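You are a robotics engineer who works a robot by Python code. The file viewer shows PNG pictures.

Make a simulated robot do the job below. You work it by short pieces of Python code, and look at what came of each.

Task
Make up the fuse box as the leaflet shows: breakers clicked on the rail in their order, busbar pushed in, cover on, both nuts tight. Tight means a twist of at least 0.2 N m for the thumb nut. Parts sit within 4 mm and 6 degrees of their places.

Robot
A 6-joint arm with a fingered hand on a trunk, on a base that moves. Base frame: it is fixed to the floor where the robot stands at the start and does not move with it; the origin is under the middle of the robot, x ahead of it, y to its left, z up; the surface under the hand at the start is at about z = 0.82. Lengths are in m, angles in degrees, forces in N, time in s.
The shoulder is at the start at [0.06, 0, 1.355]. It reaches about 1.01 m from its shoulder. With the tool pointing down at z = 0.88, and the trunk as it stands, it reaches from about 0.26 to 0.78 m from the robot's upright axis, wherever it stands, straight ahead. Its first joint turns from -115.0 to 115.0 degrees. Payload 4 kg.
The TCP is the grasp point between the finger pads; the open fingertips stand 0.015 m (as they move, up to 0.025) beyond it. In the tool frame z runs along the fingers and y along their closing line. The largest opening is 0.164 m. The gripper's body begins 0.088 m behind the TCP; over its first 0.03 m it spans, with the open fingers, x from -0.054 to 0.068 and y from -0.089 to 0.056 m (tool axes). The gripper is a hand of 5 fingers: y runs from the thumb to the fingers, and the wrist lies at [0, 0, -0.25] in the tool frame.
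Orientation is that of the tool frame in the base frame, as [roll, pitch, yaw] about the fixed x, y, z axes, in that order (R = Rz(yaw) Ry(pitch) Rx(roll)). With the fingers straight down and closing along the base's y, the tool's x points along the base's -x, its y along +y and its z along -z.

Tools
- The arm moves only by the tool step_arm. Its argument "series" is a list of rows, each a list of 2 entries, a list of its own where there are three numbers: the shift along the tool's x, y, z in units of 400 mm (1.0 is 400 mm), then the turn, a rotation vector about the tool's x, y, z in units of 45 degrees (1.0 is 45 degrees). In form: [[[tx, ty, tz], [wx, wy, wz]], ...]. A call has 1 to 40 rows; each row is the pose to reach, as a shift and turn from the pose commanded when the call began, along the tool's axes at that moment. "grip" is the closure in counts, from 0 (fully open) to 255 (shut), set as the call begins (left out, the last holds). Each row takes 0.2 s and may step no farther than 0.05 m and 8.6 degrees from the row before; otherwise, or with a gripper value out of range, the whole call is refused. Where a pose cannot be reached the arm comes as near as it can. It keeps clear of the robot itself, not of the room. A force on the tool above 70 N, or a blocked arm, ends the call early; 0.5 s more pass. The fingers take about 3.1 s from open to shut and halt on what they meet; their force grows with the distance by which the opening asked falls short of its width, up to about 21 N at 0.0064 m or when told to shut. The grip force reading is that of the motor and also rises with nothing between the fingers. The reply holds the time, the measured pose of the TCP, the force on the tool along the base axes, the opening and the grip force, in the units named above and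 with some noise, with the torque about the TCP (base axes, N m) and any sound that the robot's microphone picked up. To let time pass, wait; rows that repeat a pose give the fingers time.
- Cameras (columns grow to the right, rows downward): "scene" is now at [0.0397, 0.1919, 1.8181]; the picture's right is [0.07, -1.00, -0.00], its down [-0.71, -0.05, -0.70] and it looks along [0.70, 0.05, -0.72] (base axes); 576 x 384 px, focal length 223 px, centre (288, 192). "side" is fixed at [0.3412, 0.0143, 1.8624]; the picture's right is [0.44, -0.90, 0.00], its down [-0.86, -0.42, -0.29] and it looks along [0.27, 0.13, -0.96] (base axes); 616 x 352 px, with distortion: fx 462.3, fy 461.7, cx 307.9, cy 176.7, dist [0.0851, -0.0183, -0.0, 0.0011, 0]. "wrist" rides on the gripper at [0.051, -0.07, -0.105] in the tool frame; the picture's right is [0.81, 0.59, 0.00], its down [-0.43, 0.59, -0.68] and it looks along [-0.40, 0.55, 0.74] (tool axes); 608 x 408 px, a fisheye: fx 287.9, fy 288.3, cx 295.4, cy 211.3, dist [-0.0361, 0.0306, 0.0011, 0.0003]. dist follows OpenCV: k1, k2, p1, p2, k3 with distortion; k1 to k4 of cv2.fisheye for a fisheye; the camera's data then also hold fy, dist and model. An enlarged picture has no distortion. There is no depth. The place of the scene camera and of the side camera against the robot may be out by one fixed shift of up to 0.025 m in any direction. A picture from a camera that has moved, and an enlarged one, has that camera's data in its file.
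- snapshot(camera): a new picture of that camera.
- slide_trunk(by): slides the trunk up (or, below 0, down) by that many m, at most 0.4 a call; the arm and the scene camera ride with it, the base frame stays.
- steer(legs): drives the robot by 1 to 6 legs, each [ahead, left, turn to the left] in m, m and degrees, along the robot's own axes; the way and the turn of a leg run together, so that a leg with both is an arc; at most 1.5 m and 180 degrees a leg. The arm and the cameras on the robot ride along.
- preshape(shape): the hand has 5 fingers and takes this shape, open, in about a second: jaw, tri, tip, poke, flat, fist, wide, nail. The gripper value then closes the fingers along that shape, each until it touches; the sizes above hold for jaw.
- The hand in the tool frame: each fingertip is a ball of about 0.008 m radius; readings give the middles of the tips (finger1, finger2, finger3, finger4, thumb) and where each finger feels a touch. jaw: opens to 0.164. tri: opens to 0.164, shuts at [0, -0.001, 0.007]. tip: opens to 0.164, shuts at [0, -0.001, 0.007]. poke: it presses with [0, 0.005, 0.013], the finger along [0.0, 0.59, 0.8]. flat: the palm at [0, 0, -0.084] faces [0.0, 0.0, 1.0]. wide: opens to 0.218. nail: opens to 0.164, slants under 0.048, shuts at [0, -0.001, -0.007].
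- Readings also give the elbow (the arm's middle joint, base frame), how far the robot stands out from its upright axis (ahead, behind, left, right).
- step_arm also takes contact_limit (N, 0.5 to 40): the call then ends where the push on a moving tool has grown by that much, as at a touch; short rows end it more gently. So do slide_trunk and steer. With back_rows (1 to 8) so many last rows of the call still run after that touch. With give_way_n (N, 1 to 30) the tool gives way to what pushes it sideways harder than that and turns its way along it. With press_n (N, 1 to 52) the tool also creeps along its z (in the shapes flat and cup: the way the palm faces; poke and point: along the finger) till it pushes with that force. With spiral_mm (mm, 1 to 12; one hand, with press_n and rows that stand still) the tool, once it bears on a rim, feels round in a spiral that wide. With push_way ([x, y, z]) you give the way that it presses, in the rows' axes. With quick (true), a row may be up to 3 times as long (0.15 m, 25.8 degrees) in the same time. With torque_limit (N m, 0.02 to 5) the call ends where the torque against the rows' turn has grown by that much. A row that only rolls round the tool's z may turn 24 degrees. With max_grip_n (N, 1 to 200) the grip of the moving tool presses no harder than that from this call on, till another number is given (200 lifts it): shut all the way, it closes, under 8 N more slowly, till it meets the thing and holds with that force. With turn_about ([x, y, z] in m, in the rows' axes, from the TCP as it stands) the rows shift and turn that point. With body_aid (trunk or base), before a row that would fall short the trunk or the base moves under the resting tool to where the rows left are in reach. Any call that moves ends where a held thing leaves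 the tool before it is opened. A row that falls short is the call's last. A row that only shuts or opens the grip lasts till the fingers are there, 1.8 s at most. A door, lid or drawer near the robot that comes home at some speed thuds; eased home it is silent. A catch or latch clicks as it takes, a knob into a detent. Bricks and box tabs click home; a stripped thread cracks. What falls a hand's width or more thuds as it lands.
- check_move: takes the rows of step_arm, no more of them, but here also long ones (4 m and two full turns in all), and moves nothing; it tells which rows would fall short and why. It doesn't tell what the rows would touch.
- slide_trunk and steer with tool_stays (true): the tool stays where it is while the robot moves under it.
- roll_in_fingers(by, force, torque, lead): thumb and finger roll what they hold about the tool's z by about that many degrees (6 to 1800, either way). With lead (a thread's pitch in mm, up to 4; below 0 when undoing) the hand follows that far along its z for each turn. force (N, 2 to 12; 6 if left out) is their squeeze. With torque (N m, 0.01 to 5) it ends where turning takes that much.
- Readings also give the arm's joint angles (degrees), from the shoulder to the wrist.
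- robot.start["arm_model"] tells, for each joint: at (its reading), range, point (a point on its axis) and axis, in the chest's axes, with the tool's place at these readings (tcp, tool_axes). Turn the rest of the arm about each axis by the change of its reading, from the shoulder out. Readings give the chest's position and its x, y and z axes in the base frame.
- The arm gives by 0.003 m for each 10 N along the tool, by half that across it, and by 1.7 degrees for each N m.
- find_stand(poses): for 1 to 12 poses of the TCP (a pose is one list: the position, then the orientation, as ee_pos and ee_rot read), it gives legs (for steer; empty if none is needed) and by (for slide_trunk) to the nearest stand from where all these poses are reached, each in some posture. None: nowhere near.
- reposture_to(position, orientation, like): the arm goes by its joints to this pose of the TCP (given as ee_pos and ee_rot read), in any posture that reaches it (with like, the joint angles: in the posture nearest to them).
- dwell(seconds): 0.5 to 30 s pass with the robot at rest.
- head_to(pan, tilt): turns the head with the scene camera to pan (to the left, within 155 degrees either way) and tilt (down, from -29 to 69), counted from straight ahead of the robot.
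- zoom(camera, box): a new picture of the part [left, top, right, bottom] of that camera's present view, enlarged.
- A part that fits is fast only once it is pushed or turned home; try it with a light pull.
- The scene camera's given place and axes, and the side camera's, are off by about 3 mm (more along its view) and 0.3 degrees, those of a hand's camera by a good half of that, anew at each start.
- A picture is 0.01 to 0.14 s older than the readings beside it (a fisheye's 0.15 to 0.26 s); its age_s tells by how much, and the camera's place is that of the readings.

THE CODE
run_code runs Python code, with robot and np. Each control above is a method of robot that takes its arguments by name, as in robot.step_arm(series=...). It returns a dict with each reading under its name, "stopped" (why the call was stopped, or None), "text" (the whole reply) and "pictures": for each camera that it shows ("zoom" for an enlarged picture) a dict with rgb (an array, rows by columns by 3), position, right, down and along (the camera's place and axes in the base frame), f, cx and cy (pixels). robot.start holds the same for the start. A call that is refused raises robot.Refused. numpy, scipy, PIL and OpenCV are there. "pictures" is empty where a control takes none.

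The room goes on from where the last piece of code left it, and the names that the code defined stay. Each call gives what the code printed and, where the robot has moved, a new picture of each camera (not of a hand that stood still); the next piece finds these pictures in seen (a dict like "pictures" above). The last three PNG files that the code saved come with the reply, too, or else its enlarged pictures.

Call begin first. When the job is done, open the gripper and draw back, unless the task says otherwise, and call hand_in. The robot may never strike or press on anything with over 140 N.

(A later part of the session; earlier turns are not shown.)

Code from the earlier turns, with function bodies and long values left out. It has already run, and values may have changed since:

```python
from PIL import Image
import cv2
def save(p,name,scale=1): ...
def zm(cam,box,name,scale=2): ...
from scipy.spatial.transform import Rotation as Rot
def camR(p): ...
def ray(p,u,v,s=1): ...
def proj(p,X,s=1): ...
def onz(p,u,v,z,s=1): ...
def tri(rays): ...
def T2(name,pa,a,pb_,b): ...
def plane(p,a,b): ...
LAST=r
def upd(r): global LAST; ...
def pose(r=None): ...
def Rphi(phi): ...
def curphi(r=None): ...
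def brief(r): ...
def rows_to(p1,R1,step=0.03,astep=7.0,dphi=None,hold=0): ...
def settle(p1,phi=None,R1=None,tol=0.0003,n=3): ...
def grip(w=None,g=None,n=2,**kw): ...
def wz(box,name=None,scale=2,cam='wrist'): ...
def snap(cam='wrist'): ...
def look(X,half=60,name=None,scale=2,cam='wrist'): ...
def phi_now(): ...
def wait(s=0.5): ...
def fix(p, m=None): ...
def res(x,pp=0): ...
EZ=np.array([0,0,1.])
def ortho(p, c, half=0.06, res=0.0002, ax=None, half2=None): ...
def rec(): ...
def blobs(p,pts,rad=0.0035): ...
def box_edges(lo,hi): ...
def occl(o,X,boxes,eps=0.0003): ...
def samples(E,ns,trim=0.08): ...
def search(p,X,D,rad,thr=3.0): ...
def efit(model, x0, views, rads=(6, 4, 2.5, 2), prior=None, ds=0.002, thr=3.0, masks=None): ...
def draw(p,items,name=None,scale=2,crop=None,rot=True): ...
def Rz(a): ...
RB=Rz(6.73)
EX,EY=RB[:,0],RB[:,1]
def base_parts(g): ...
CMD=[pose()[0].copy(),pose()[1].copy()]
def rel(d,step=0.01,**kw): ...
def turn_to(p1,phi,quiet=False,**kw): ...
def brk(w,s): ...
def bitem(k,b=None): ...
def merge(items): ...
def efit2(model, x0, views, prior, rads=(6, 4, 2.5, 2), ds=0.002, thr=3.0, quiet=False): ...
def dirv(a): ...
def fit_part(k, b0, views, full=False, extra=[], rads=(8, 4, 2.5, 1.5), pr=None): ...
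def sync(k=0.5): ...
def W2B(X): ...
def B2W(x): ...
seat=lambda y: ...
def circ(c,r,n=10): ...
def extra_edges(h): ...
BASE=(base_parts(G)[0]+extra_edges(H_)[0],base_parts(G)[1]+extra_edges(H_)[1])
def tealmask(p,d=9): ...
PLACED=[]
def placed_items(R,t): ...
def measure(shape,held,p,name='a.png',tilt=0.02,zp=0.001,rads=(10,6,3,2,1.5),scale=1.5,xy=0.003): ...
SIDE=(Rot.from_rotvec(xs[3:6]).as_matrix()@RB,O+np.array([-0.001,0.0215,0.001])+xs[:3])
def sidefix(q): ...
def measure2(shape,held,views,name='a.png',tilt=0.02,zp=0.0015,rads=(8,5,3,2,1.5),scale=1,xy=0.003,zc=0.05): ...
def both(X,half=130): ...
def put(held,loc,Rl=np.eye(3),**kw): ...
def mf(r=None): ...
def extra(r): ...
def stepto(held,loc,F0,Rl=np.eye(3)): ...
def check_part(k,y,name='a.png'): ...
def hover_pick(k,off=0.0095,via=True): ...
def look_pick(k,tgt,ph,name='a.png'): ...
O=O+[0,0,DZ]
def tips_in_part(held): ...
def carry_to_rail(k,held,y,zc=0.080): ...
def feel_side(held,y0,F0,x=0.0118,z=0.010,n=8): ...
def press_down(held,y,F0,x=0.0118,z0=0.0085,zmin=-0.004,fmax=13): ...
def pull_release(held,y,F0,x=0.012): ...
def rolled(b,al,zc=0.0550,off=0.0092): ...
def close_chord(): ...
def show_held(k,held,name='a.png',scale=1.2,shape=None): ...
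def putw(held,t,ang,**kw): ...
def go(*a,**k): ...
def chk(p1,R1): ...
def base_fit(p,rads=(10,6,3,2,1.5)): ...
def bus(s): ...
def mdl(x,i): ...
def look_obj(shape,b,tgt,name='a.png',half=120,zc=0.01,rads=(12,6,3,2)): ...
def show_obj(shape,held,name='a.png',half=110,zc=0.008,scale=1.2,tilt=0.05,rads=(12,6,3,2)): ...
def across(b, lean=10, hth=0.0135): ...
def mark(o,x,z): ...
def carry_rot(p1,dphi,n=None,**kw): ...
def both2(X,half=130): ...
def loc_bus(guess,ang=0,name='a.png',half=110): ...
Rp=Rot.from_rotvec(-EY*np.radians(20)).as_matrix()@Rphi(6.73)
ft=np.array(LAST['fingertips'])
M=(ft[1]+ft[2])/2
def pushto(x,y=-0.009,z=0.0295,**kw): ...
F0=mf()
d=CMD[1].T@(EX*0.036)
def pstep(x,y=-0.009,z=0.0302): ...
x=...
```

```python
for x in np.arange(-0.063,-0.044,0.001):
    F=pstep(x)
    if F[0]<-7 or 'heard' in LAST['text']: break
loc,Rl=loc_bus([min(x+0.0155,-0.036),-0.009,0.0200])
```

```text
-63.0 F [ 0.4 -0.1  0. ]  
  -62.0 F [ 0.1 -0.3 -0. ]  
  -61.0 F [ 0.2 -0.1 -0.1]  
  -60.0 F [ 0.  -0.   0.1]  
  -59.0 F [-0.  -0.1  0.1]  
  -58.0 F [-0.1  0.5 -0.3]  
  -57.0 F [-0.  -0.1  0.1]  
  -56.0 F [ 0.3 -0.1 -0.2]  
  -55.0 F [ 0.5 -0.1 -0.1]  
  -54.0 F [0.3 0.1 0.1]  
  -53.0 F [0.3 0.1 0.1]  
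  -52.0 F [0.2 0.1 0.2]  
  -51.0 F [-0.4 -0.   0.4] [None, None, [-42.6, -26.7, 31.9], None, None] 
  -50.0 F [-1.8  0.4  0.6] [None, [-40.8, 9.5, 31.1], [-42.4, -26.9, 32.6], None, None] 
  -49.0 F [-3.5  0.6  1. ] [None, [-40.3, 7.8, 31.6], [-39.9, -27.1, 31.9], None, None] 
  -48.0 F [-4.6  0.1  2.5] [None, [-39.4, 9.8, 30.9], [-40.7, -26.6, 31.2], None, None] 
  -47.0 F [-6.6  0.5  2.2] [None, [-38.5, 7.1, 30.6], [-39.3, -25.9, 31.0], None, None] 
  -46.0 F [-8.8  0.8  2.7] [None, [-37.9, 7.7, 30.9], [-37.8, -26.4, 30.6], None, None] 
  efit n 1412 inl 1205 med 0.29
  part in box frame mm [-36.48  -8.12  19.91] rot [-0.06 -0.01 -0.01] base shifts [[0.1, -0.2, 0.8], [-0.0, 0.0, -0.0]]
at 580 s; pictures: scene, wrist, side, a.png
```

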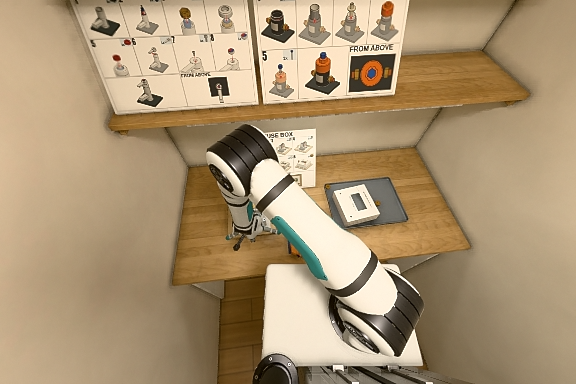

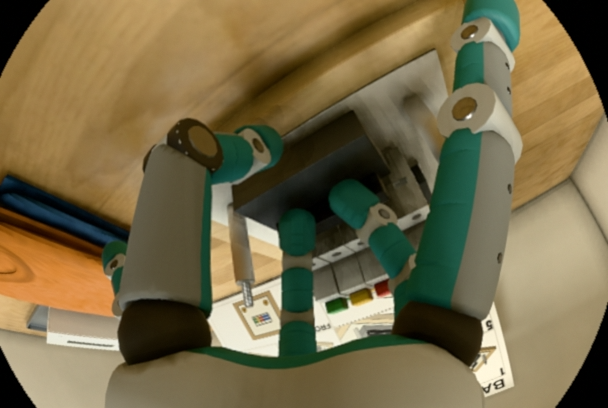

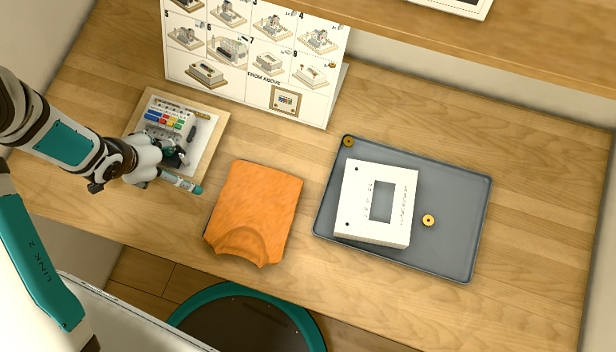

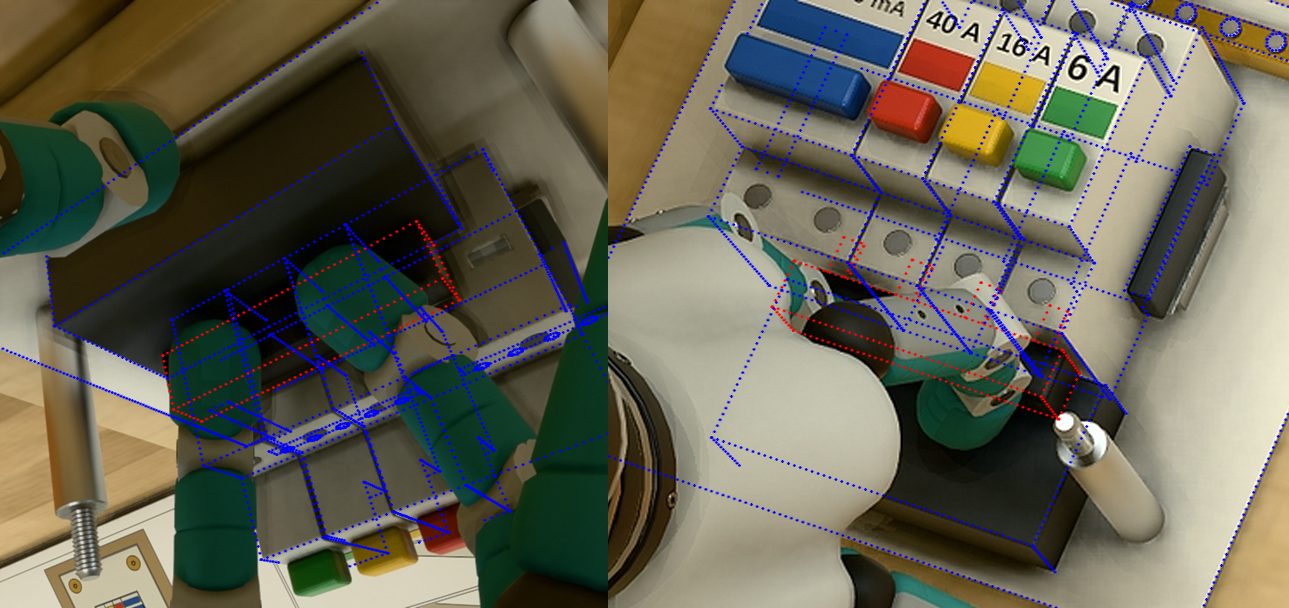

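```python
Fp=-8.8
for x in np.arange(-0.045,-0.0385,0.001):
    F=pstep(x)
    if F[0]<-17 or 'heard' in LAST['text'] or F[0]>Fp-0.3: break
    Fp=F[0]
loc,Rl=loc_bus([-0.036,-0.009,0.0200],name=None)
```

```text
-45.0 F [-11.1   0.4   3.4] [None, [-35.9, 5.9, 28.5], [-36.9, -25.0, 29.6], None, None] 
  -44.0 F [-12.9   1.7   2.2] [None, [-36.5, 7.0, 29.0], [-36.4, -25.4, 28.4], None, None] 
  -43.0 F [-12.5   1.    2.3] [None, [-33.6, 6.5, 28.4], [-33.9, -24.8, 28.9], None, None] 
  efit n 1430 inl 1261 med 0.38
  part in box frame mm [-36.47  -8.36  19.74] rot [-0.05  0.01 -0.13] base shifts [[1.1, 0.0, 0.8], [1.9, 0.1, 0.0]]
at 584 s; pictures: scene, wrist, side, 745_zoom.png, 746_zoom.png
```

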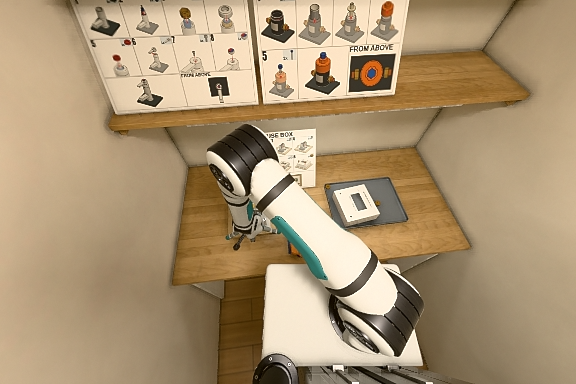

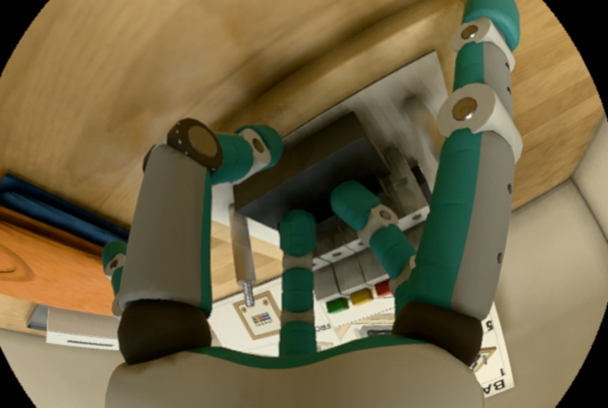

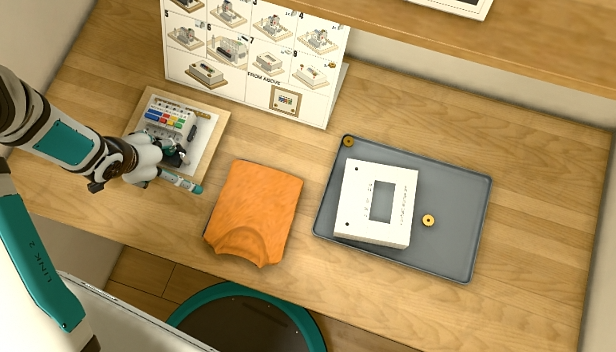

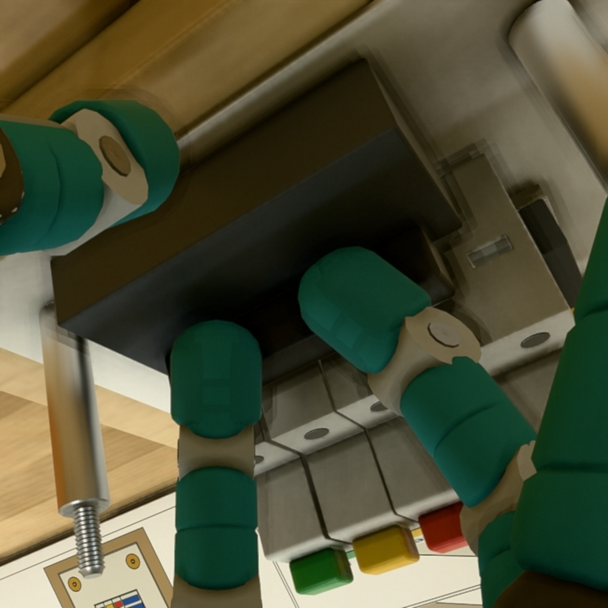

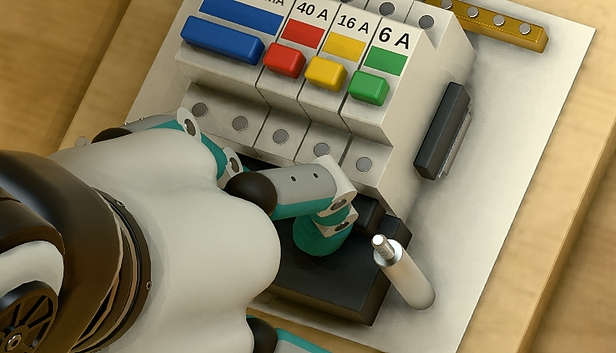

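```python
pushto(-0.062,z=0.032,step=0.004,quiet=True); pushto(-0.062,z=0.11,step=0.012,quiet=True)
go(B2W([0.0,-0.01,0.15]),R1=Rphi(6.73),astep=5,quiet=True,grip=0)
turn_to(B2W([0.045,-0.009,0.125]),6.73+36,quiet=True); wait(); print(sync(0.7))
q=sidefix(wz([112,90,232,190],cam='side'))
def rebase(views):
    global O,RB,EX,EY
    for p in views: p['mask']=tealmask(p,5)
    def m(x,i):
        Rb=Rz(x[2])@RB; tb=O+[x[0],x[1],0]; return [(*BASE,Rb,tb)]+placed_items(Rb,tb)
    x=efit2(m,np.zeros(3),views,[0.004,0.004,2],rads=(10,6,3,2,1.5)); print('base moved',x[:2]*1000,x[2]); return x
xb=rebase([q])
p=fix(look(B2W([-0.034,-0.009,0.035]),80,'a.png',1.5))
```

```text
[-1.1 -1.1  0.4]
  efit n 1405 inl 1264 med 0.26
base moved [1.9924 0.2921] 0.24961697940467256
at 592 s; pictures: scene, wrist, side, a.png
```

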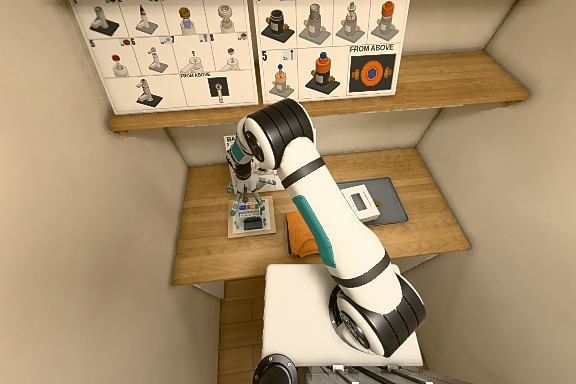

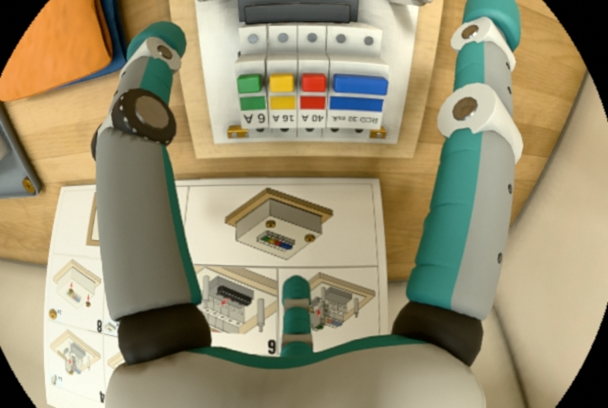

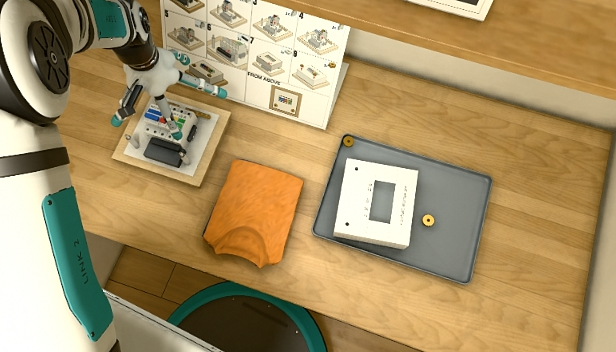

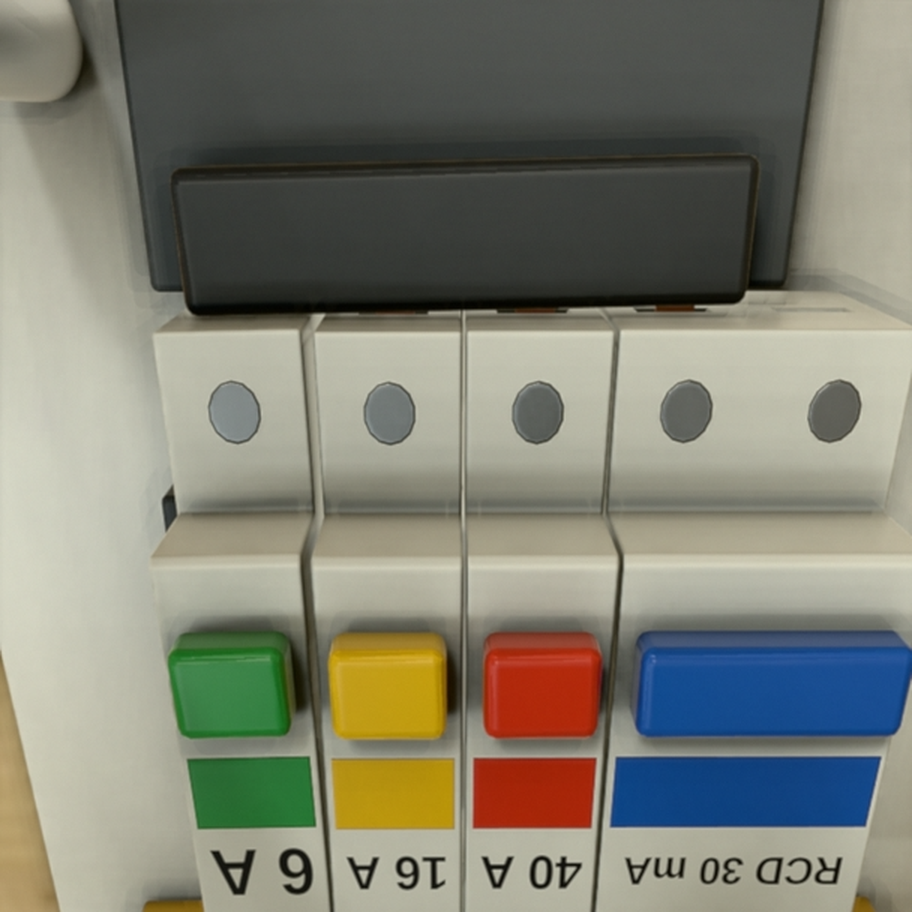

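```python
O=O+[xb[0],xb[1],0]; RBn=Rz(xb[2])@RB
SIDE=(SIDE[0]@RB.T@RBn, SIDE[1]+SIDE[0]@RB.T@np.array([xb[0],xb[1],0])); RB=RBn; EX,EY=RB[:,0],RB[:,1]
def gapview(name):
    wait(); p=base_fit(fix(look(B2W([-0.034,-0.009,0.035]),70))); print('cam',W2B(p['position'])*1000)
    o=ortho(p,B2W([-0.033,-0.006,0.035]),0.014,0.00008,half2=0.048)
    for x in (-0.0295,): cv2.line(o,(0,int(175-(x+0.033)/0.00008)),(40,int(175-(x+0.033)/0.00008)),(255,0,0),1)
    Image.fromarray((255*(o/255.)**0.7).astype(np.uint8)).save(name); return p
go(B2W([0.05,-0.009,0.115]),phi=6.98+36,step=0.005,quiet=True)
p=gapview('a.png')
```

```text
efit n 661 inl 608 med 0.27
  base shift [ 0.4  0.8 -1.1]
cam [-39.3433  -8.7151 225.0064]
at 593 s; pictures: scene, wrist, side, a.png
```

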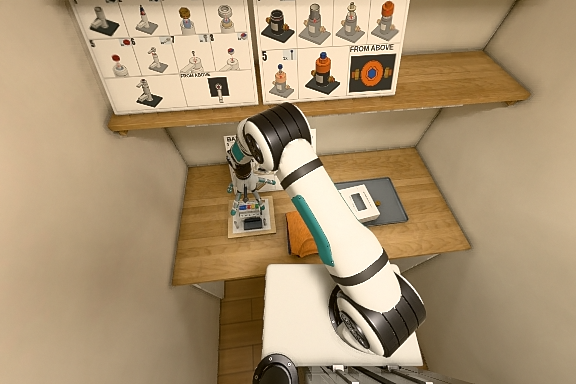

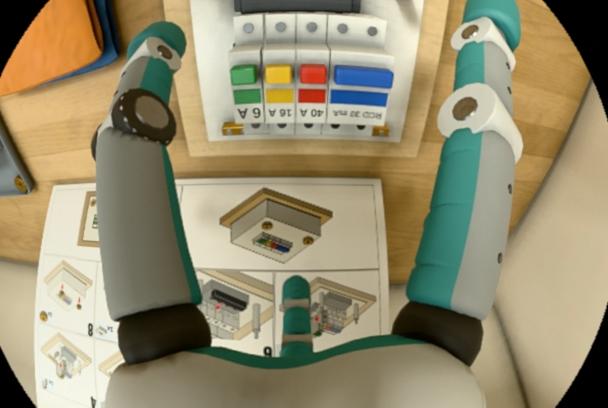

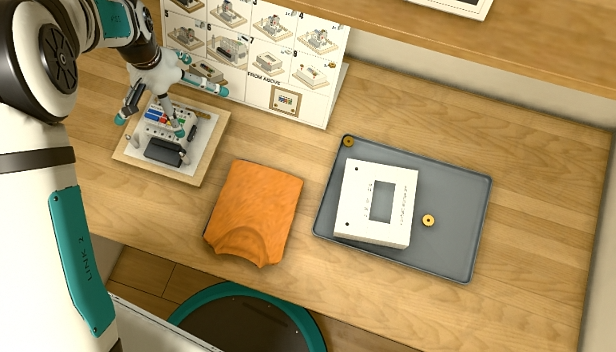

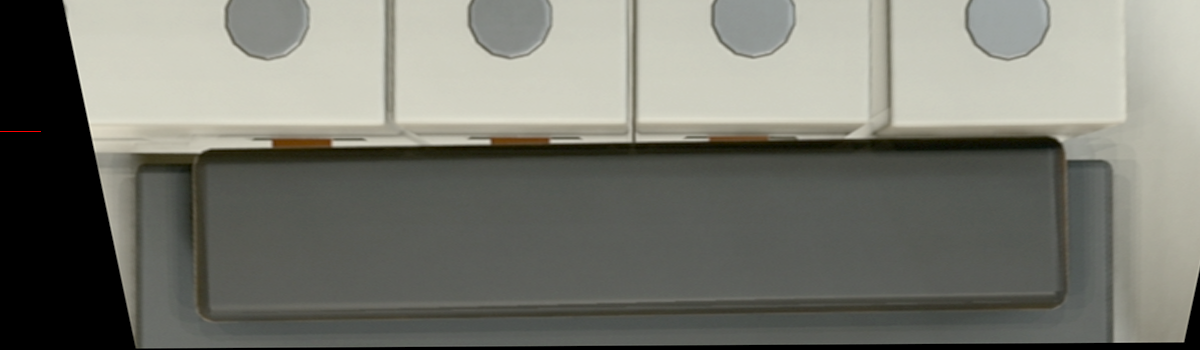

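```python
go(B2W([-0.08,-0.005,0.13]),phi=6.98,quiet=True,grip=int(round(255*(1-0.045/0.164)))); grip(0.045,n=3)
Rp=Rot.from_rotvec(-EY*np.radians(18)).as_matrix()@Rphi(6.98)
ft=np.array(LAST['fingertips']); M=(ft[1]+ft[2])/2; M[0]=0
pushto(-0.060,-0.004,z=0.08,step=0.015,astep=4,quiet=True); wait(); print(sync(0.7),LAST['joint angles'])
pushto(-0.060,-0.004,z=0.0300,step=0.005,contact_limit=3); wait(1); F0=mf()
for x in np.arange(-0.056,-0.040,0.001):
    F=pstep(x,-0.004,0.0300)
    if F[0]<-8.5 or 'heard' in LAST['text']: break
wait(2); print(extra(LAST))
loc,Rl=loc_bus([-0.036,-0.009,0.0200],name=None)
for xx in np.arange(x-0.0015,-0.0565,-0.0015): pushto(xx,-0.004,0.0300,quiet=True)
pushto(-0.060,-0.004,0.030,quiet=True); pushto(-0.060,-0.004,z=0.11,step=0.012,quiet=True)
go(B2W([0.0,-0.01,0.15]),R1=Rphi(6.98),astep=5,quiet=True,grip=0)
turn_to(B2W([0.048,-0.009,0.125]),6.98+36,quiet=True)
p=gapview('a.png')
```

```text
t 596.2 pos [0.5037, 0.4538, 0.9701] rot [179.7, -0.1, 97.4] phi 7.4 F [-0.1, -0.6, 0.5] T [-0.01, 0.02, 0.03] w 0.0454 ff 0.0 j7 35.1 stop None | mean force: [-0.11, 0.11, -0.02]
  tips [[0.109, -0.0366, -0.0077], [0.016, 0.0223, 0.0058], [-0.0158, 0.0229, 0.0059], [-0.1124, -0.0372, -0.0093], [-0.0007, -0.0289, 0.0048]]
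SHORT out of reach, approached as far as the arm can: row 4 (row 4: the arm can't take that pose from this posture; short by 0.005 m and 2.0 degrees)
[-0.1  0.2 -0.1] [-46.9, 48.5, 0.0, 116.5, -58.6, 9.5, 97.4]
t 601.2 pos [0.4993, 0.4531, 0.8695] rot [162.4, 0.1, 97.1] phi 7.1 F [-0.1, -0.1, -0.8] T [0.0, 0.03, -0.04] w 0.0457 ff 0.1 j7 157.1 stop None | 
     meas-cmd mm [-0.7 -1.5  0.6] [-0.1  0.4  0.1]
  -56.0 F [-0.5  0.3  0.1]  
  -55.0 F [-0.4 -0.1  0. ]  
  -54.0 F [-1.4  0.3  0.3] [None, None, [-43.5, -25.0, 32.9], None, None] 
  -53.0 F [-2.7  0.1  1.9] [None, [-41.6, 16.5, 31.7], [-41.6, -25.5, 32.9], None, None] 
  -52.0 F [-5.   0.4  1.5] [None, [-40.7, 16.3, 32.4], [-41.5, -24.7, 32.1], None, None] 
  -51.0 F [-6.7  0.2  3. ] [None, [-39.2, 17.0, 32.4], [-40.8, -24.3, 32.6], None, None] 
  -50.0 F [-7.3  0.5  3.2] [None, [-38.4, 17.4, 32.8], [-40.2, -24.2, 32.3], None, None] 
  -49.0 F [-9.5  0.2  2.3] [None, [-38.0, 16.3, 32.5], [-39.1, -24.5, 32.2], None, None] 

  efit n 1572 inl 1386 med 0.46
  part in box frame mm [-37.35  -8.71  19.95] rot [-0.   -0.02  1.33] base shifts [[0.5, -0.1, 2.0], [0.1, -0.1, -0.0]]
  efit n 648 inl 559 med 0.47
  base shift [ 0.8  0.2 -1.4]
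cam [-41.4093  -9.5691 235.1528]
at 623 s; pictures: scene, wrist, side, a.png
```

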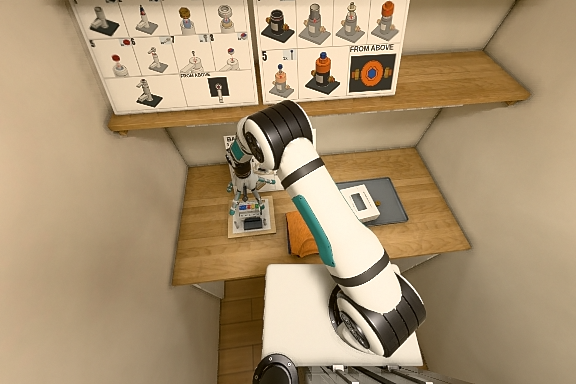

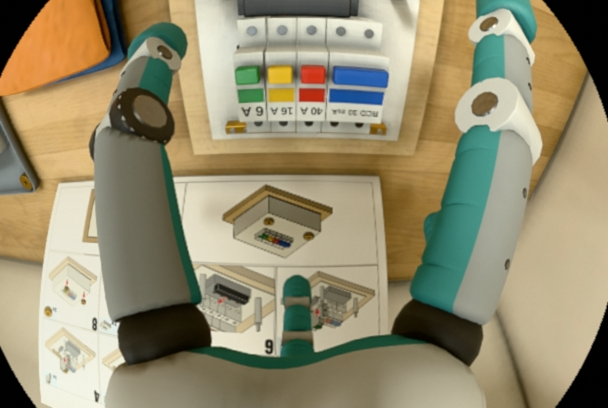

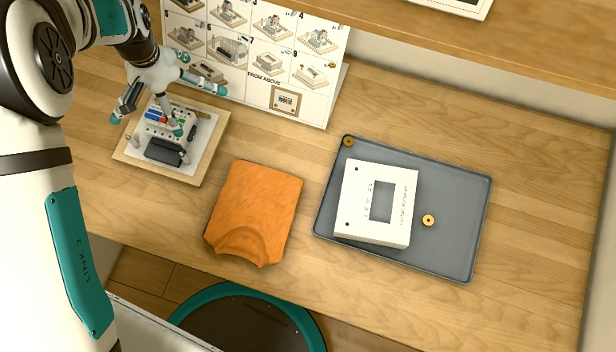

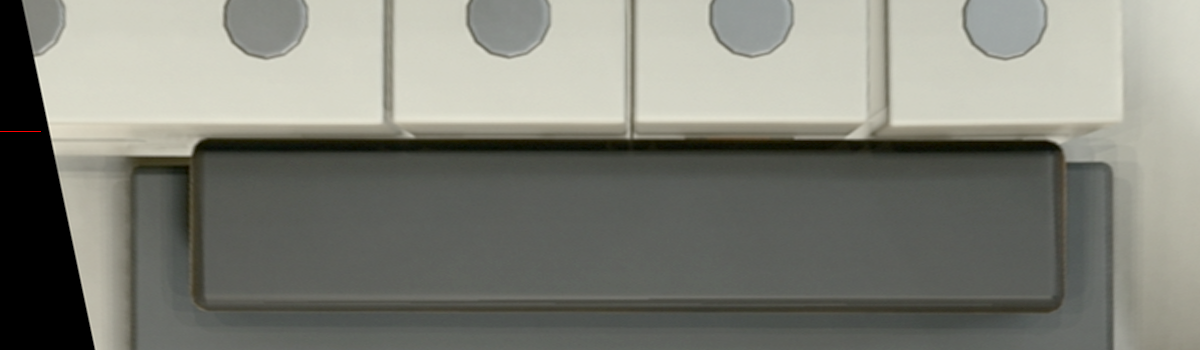

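```python
Rq=Rot.from_rotvec(-EY*np.radians(4)).as_matrix()@Rphi(6.98)
tq=B2W([-0.0435-0.0065,-0.005,0.0308])-Rq@np.array([0,-0.0612,0.0065])
go(tq+[0,0,0.075],R1=Rq,quiet=True,grip=int(round(255*(1-0.122/0.164)))); grip(0.122,n=3); print(sync(0.7))
print([ (W2B(tq+Rq@t)*1000).round(0) for t in np.array(LAST['fingertips'])])
go(tq,step=0.005,contact_limit=3)
if not LAST['stopped']:
    for w in (0.112,0.108,0.104,0.098): r=grip(w,n=4)
    r=wait(2); brief(r)
    q=wz([112,100,222,173],'a.png',1.5,cam='side')
```

```text
t 625.1 pos [0.5923, 0.4648, 0.9572] rot [176.1, -0.1, 97.4] phi 7.4 F [0.6, 0.1, 0.6] T [-0.01, -0.05, -0.01] w 0.1215 ff 0.1 j7 34.2 stop None | mean force: [0.24, 0.21, -0.09]
  tips [[0.1131, -0.0367, -0.0108], [0.0403, 0.056, 0.0066], [-0.0401, 0.0561, 0.0068], [-0.1111, -0.0365, -0.0094], [0.0, -0.0691, 0.0074]]
[-0.7 -0.7  0.3]
[array([-27., 108.,  50.]), array([67., 35., 39.]), array([ 67., -45.,  39.]), array([ -26., -116.,   48.]), array([-58.,  -5.,  29.])]
t 628.7 pos [0.5943, 0.464, 0.8822] rot [176.1, -0.1, 97.4] phi 7.4 F [-0.4, 0.5, -0.1] T [0.01, 0.02, -0.02] w 0.1216 ff 0.0 j7 35.0 stop None | 
     meas-cmd mm [ 0.9 -1.   0.3] [0.1 0.1 0.4]
t 630.1 pos [0.5941, 0.4639, 0.8825] rot [176.1, -0.1, 97.4] phi 7.4 F [-0.3, 0.2, 0.0] T [0.02, 0.02, 0.0] w 0.1121 ff 0.0 j7 35.0 stop None | mean force: [-0.1, 0.1, 0.1]
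  tips [[0.1131, -0.0367, -0.0108], [0.0372, 0.0525, 0.0078], [-0.0378, 0.0527, 0.0069], [-0.1106, -0.036, -0.0097], [0.0004, -0.0639, 0.0072]]
t 631.3 pos [0.5942, 0.4639, 0.8825] rot [176.1, -0.1, 97.4] phi 7.4 F [0.7, -0.1, 0.2] T [-0.03, 0.0, -0.01] w 0.1083 ff 0.0 j7 35.0 stop None | mean force: [0.02, 0.24, -0.2]
  tips [[0.1115, -0.0354, -0.0087], [0.037, 0.0503, 0.0069], [-0.0372, 0.0496, 0.0071], [-0.1116, -0.036, -0.0108], [-0.0005, -0.062, 0.0071]]
t 632.8 pos [0.5943, 0.464, 0.8823] rot [176.1, -0.1, 97.4] phi 7.4 F [0.3, 0.5, -0.7] T [0.05, -0.01, 0.0] w 0.1058 ff 0.0 j7 35.0 stop None | mean force: [0.43, 0.22, -0.35] | touch: [-, [0.0358, 0.0417, 0.0053], [-0.0363, 0.0424, 0.0056], -, [0.0003, -0.0542, 0.007]]
  tips [[0.11, -0.0353, -0.0084], [0.0357, 0.0488, 0.005], [-0.0351, 0.0495, 0.0075], [-0.1106, -0.0359, -0.0075], [-0.0001, -0.0612, 0.0056]]
t 634.5 pos [0.5945, 0.464, 0.8822] rot [176.2, -0.1, 97.2] phi 7.2 F [0.4, 0.0, -0.6] T [0.0, 0.02, 0.03] w 0.1011 ff 11.3 j7 34.9 stop None | mean force: [0.13, 0.53, -0.03] | touch: [-, [0.0343, 0.0416, 0.0064], [-0.033, 0.0421, 0.0053], -, [-0.0005, -0.0543, 0.0074]] | heard: pop, pop
  tips [[0.0935, -0.0295, 0.0037], [0.0348, 0.0483, 0.006], [-0.0328, 0.0487, 0.0063], [-0.0932, -0.0298, 0.003], [0.0001, -0.0592, 0.0064]]
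t 636.5 pos [0.5948, 0.4641, 0.8821] rot [176.2, -0.1, 97.2] phi 7.2 F [1.7, 0.8, -0.3] T [-0.02, 0.07, 0.0] w 0.1082 ff 21.2 j7 34.9 stop None | mean force: [1.4, 0.67, -0.45] | touch: [-, [0.0346, 0.0419, 0.006], [-0.0333, 0.0409, 0.0065], -, [-0.0004, -0.0559, 0.0062]]
at 637 s; pictures: scene, wrist, side, a.png
```

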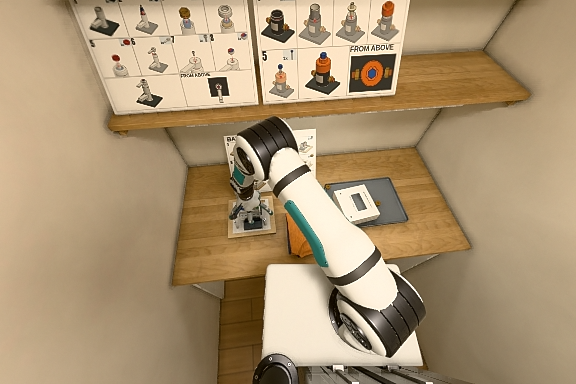

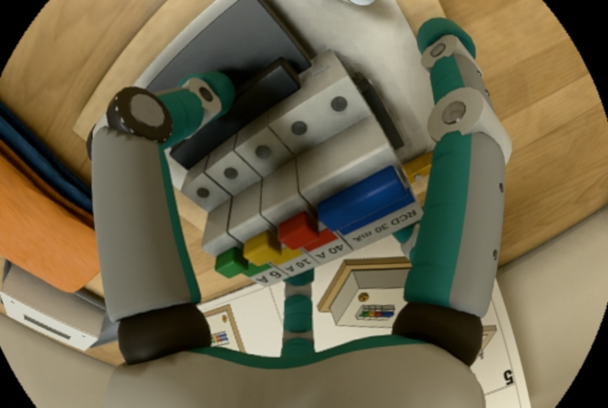

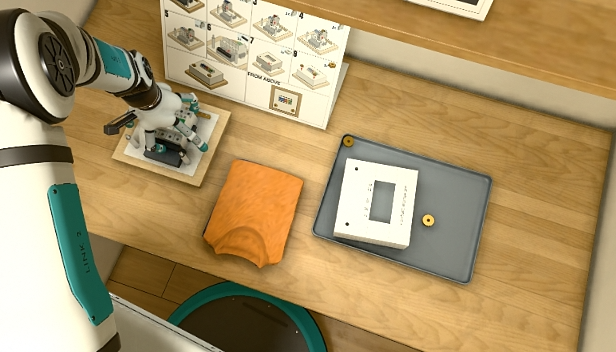

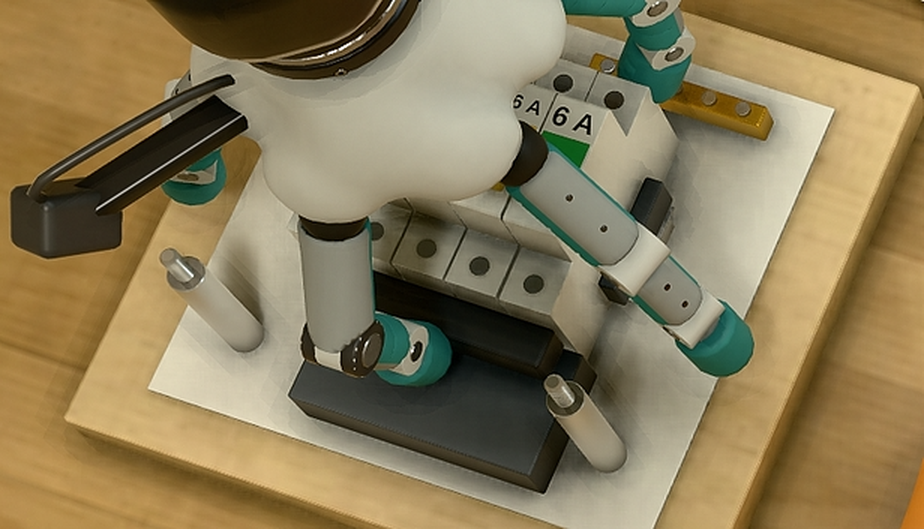

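```python
r=grip(0.122,n=4)
rel([0,0,0.08],step=0.006,contact_limit=3)
go(B2W([0.048,-0.009,0.125]),phi=6.98+36,quiet=True,grip=0)
p=gapview('a.png')
go(B2W([-0.11,-0.01,0.13]),quiet=True); go(B2W([-0.11,-0.01,0.10]),step=0.01,quiet=True); wait()
pf=fix(look(B2W([-0.035,-0.005,0.035]),75,'b.png',1.3)); pf2=base_fit(pf)
o=ortho(pf2,B2W([-0.0295,0,0.050]),0.032,0.0001,ax=(EZ,EY),half2=0.05); Image.fromarray(o).save('c.png')
```

```text
t 640.5 pos [0.5943, 0.4639, 0.8822] rot [176.1, -0.1, 97.3] phi 7.3 F [0.3, 0.2, 0.4] T [-0.01, 0.01, 0.03] w 0.1236 ff 0.2 j7 35.0 stop None | mean force: [0.96, 0.13, -0.06]
  tips [[0.1117, -0.0357, -0.0108], [0.0416, 0.0561, 0.0072], [-0.0415, 0.0562, 0.0072], [-0.113, -0.0369, -0.011], [0.0004, -0.0695, 0.0073]]
t 644.2 pos [0.5944, 0.465, 0.9618] rot [176.1, -0.1, 97.3] phi 7.3 F [0.8, -0.3, 1.1] T [0.02, 0.01, 0.03] w 0.1234 ff 0.1 j7 34.0 stop None | 
     meas-cmd mm [ 1.  -0.  -0.1] [0.1 0.1 0.3]
  efit n 687 inl 590 med 0.43
  base shift [ 0.1  0.3 -1. ]
cam [-40.6042  -9.3267 236.1942]
  efit n 718 inl 595 med 0.47
  base shift [1.  0.2 1.2]
at 650 s; pictures: scene, wrist, side, a.png, b.png, c.png
```

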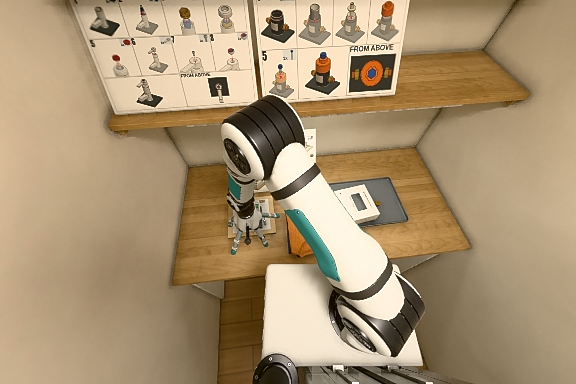

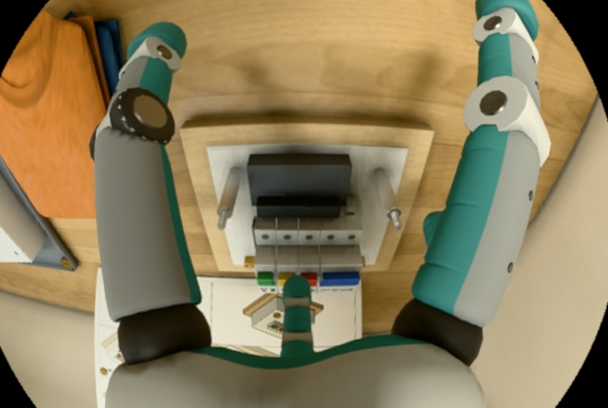

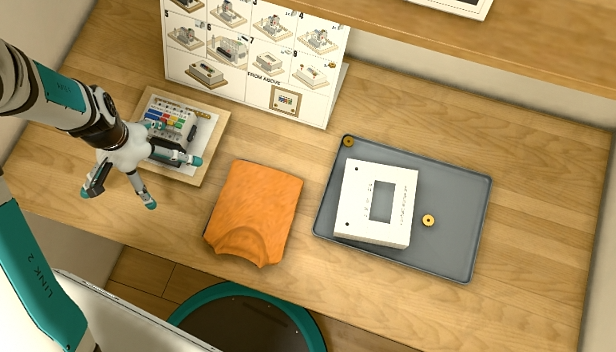

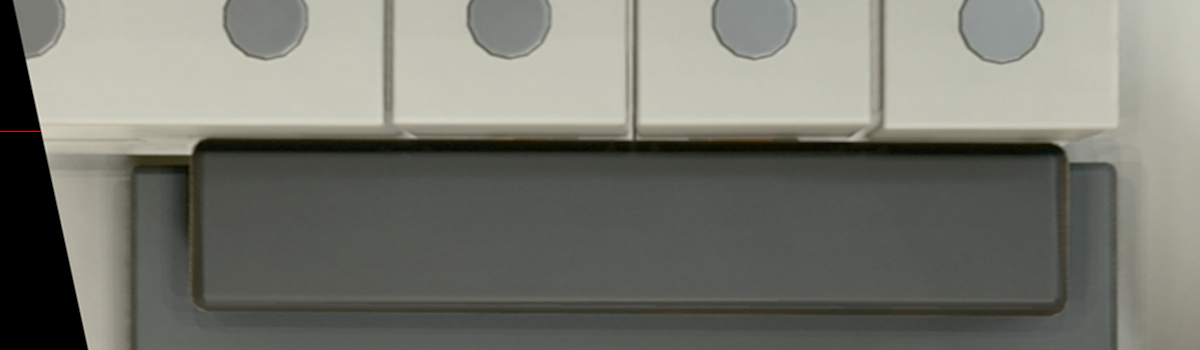

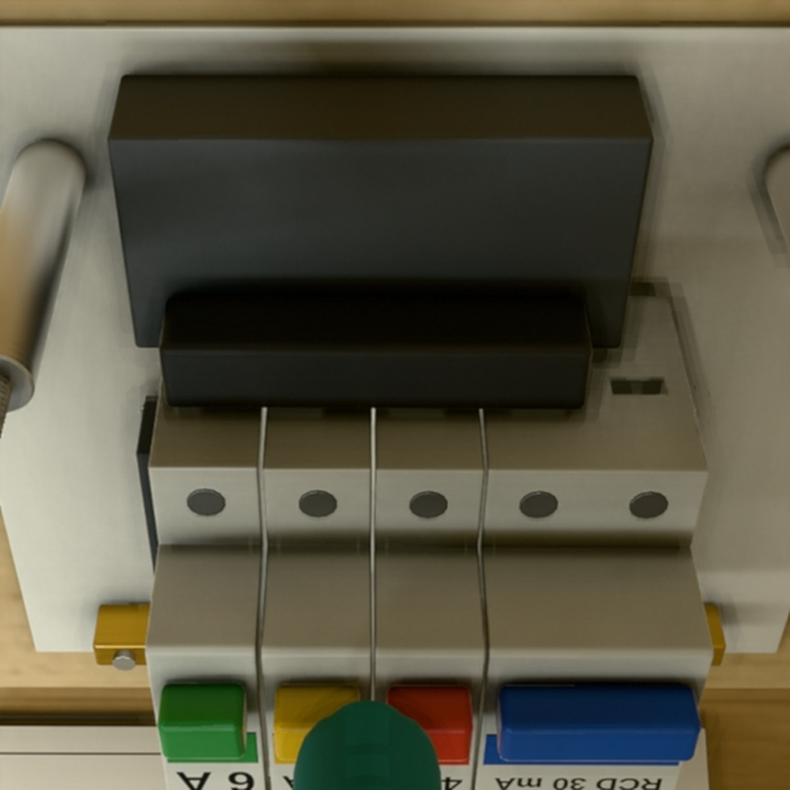

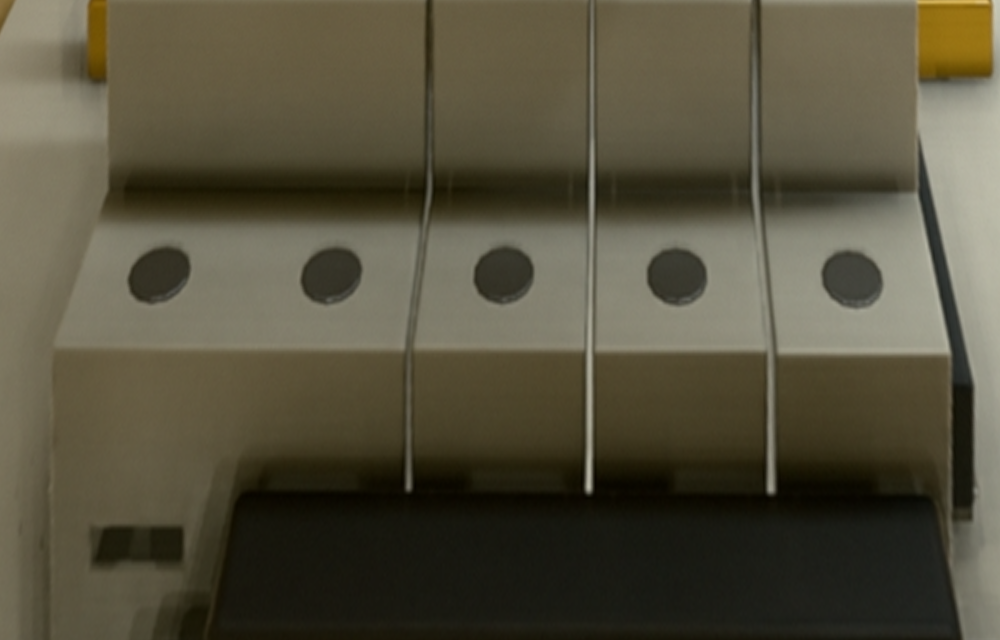

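```python
PLACED[-1]=('green',-0.0358)
go(B2W([-0.08,-0.009,0.12]),phi=6.98,quiet=True,grip=int(round(255*(1-0.045/0.164)))); grip(0.045,n=3)
ft=np.array(LAST['fingertips']); M=(ft[1]+ft[2])/2; M[0]=0
pushto(-0.042,-0.009,z=0.065,step=0.006,astep=2,quiet=True); wait(); print(sync(0.7),LAST['joint angles'])
pushto(-0.0405,-0.009,z=0.048,step=0.004,contact_limit=3); wait(1); F0=mf()
if not LAST['stopped']:
  for z in np.arange(0.047,0.038,-0.001):
    F=pstep(-0.0405,-0.009,z)
    if F[2]>2.5: break
q=wz([112,110,222,173],'a.png',1.5,cam='side')
```

```text
t 652.5 pos [0.5041, 0.4488, 0.96] rot [-180.0, 0.1, 97.1] phi 7.1 F [-0.1, -0.4, 0.1] T [0.0, 0.0, 0.0] w 0.0469 ff 7.7 j7 34.7 stop None | mean force: [0.0, 0.12, -0.15]
  tips [[0.1141, -0.0368, -0.0115], [0.0163, 0.0241, 0.0063], [-0.0179, 0.0227, 0.0059], [-0.1119, -0.0369, -0.0112], [0.0, -0.0323, 0.0061]]
[ 0.5 -0.4 -0.1] [-46.6, 53.9, 0.0, 115.0, -105.8, 11.6, 144.1]
t 656.9 pos [0.5191, 0.4526, 0.8868] rot [162.0, -0.1, 97.3] phi 7.3 F [0.2, 0.7, 1.1] T [0.03, -0.03, 0.02] w 0.0454 ff 0.1 j7 148.8 stop None | 
     meas-cmd mm [-0.1  0.7 -0.1] [0.1 0.  0.3]
  -40.5 F [-0.4  0.1 -0.1]  
  -40.5 F [ 0.1 -0.3  0.2]  
  -40.5 F [-0.3  0.3  0.1]  
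  -40.5 F [-0.3  0.   0.4]  
  -40.5 F [ 0.1 -0.   0.1]  
  -40.5 F [-0.4  0.3  1.4] [None, [-38.9, 11.9, 31.4], None, None, None] 
  -40.5 F [-0.9  0.1  4.5] [None, [-39.8, 11.9, 31.3], [-40.3, -30.3, 30.6], None, None]
at 665 s; pictures: scene, wrist, side, a.png
```

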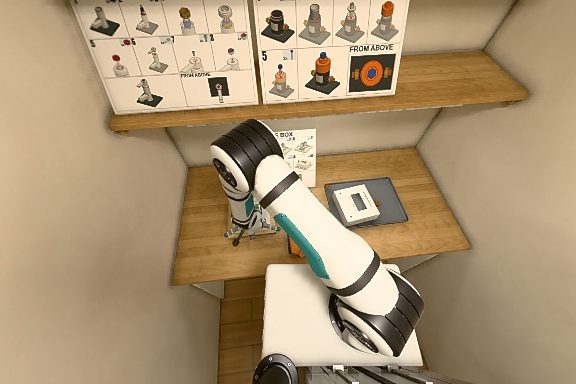

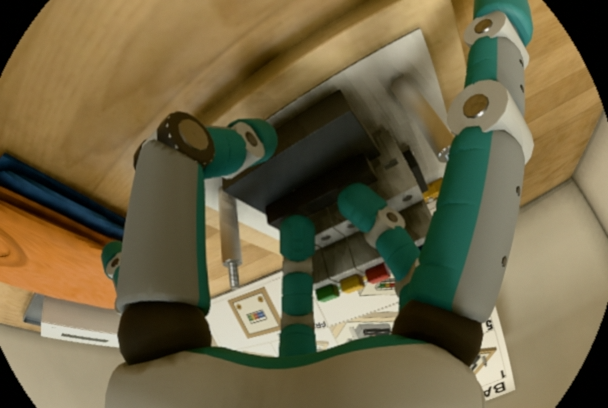

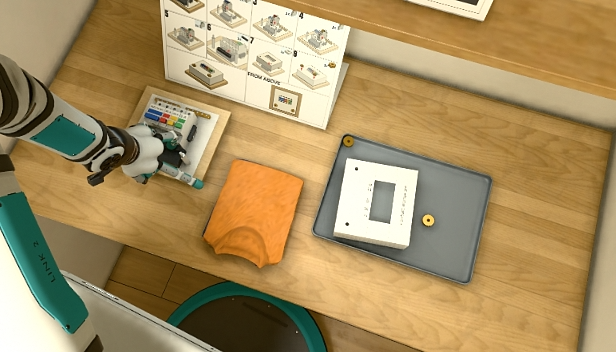

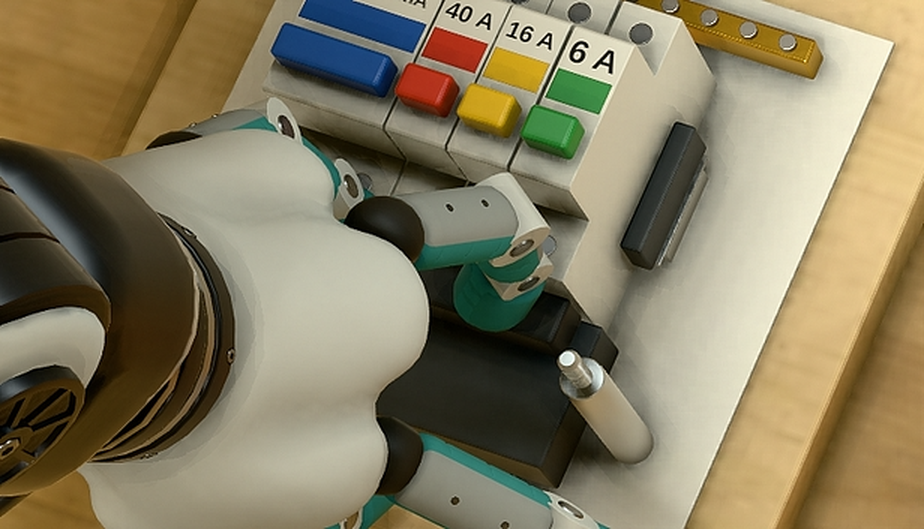

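```python
for x in np.arange(-0.0415,-0.0500,-0.001):
    F=pstep(x,-0.009,0.0414)
pushto(x,-0.009,0.046,step=0.002,quiet=True); pushto(x-0.01,-0.009,0.07,step=0.006,quiet=True)
loc,Rl=loc_bus([-0.042,-0.009,0.0200],name=None)
q=wz([112,110,222,173],'a.png',1.5,cam='side')
```

```text
-41.5 F [-0.5  0.3  3.6] [None, [-40.8, 13.0, 31.4], [-41.3, -30.2, 30.6], None, None] 
  -42.5 F [0.2 0.1 2.4] [None, [-42.1, 12.4, 31.2], [-40.9, -31.6, 31.4], None, None] 
  -43.5 F [ 0.9 -0.4  3. ] [None, [-42.7, 11.6, 30.8], [-42.8, -29.1, 31.5], None, None] 
  -44.5 F [1.1 0.1 5.2] [None, [-43.7, 11.8, 31.8], [-43.5, -29.9, 31.1], None, None] 
  -45.5 F [0.1 0.4 2. ] [None, [-42.7, 7.7, 31.8], [-42.5, -26.5, 32.9], None, None] 
  -46.5 F [-0.5 -0.2  2.2] [None, None, [-42.9, -26.2, 31.6], None, None] 
  -47.5 F [-0.1 -0.1  2.6] [None, None, [-42.6, -24.8, 32.8], None, None] 
  -48.5 F [-0.5  0.5  2.2] [None, None, [-44.3, -24.9, 32.8], None, None] 
  -49.5 F [ 0.2 -0.3  0.1]  
  efit n 1635 inl 1467 med 0.28
  part in box frame mm [-40.93  -8.16  20.  ] rot [-0.02  0.03  0.33] base shifts [[-0.2, -0.4, 1.5], [-0.0, -0.2, -0.0]]
at 676 s; pictures: scene, wrist, side, a.png
```

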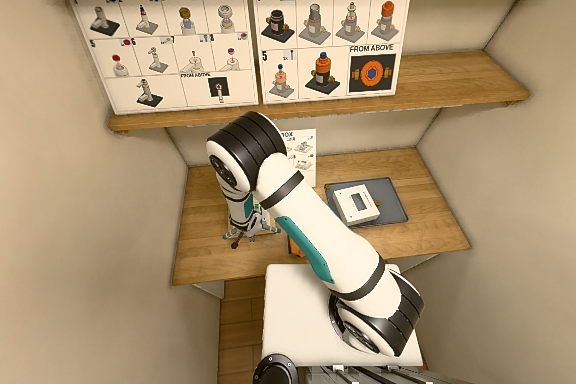

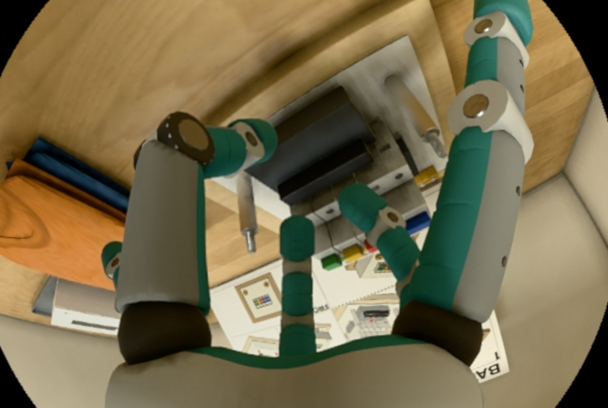

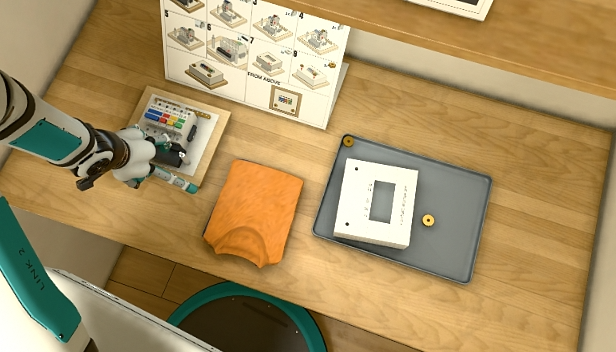

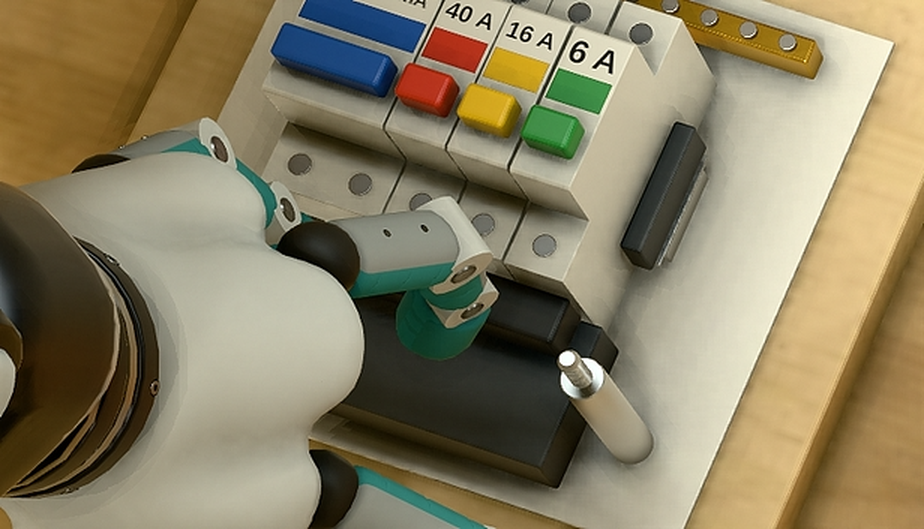

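```python
pushto(-0.060,-0.009,z=0.11,step=0.012,quiet=True)
go(B2W([0.0,-0.01,0.15]),R1=Rphi(6.98),astep=4,quiet=True,grip=0)
turn_to(B2W([0.048,-0.009,0.125]),6.98+36,quiet=True)
p=gapview('a.png')
```

```text
efit n 637 inl 576 med 0.47
  base shift [0.1 0.9 0. ]
cam [-41.0124  -8.9419 234.1097]
at 682 s; pictures: scene, wrist, side, a.png
```

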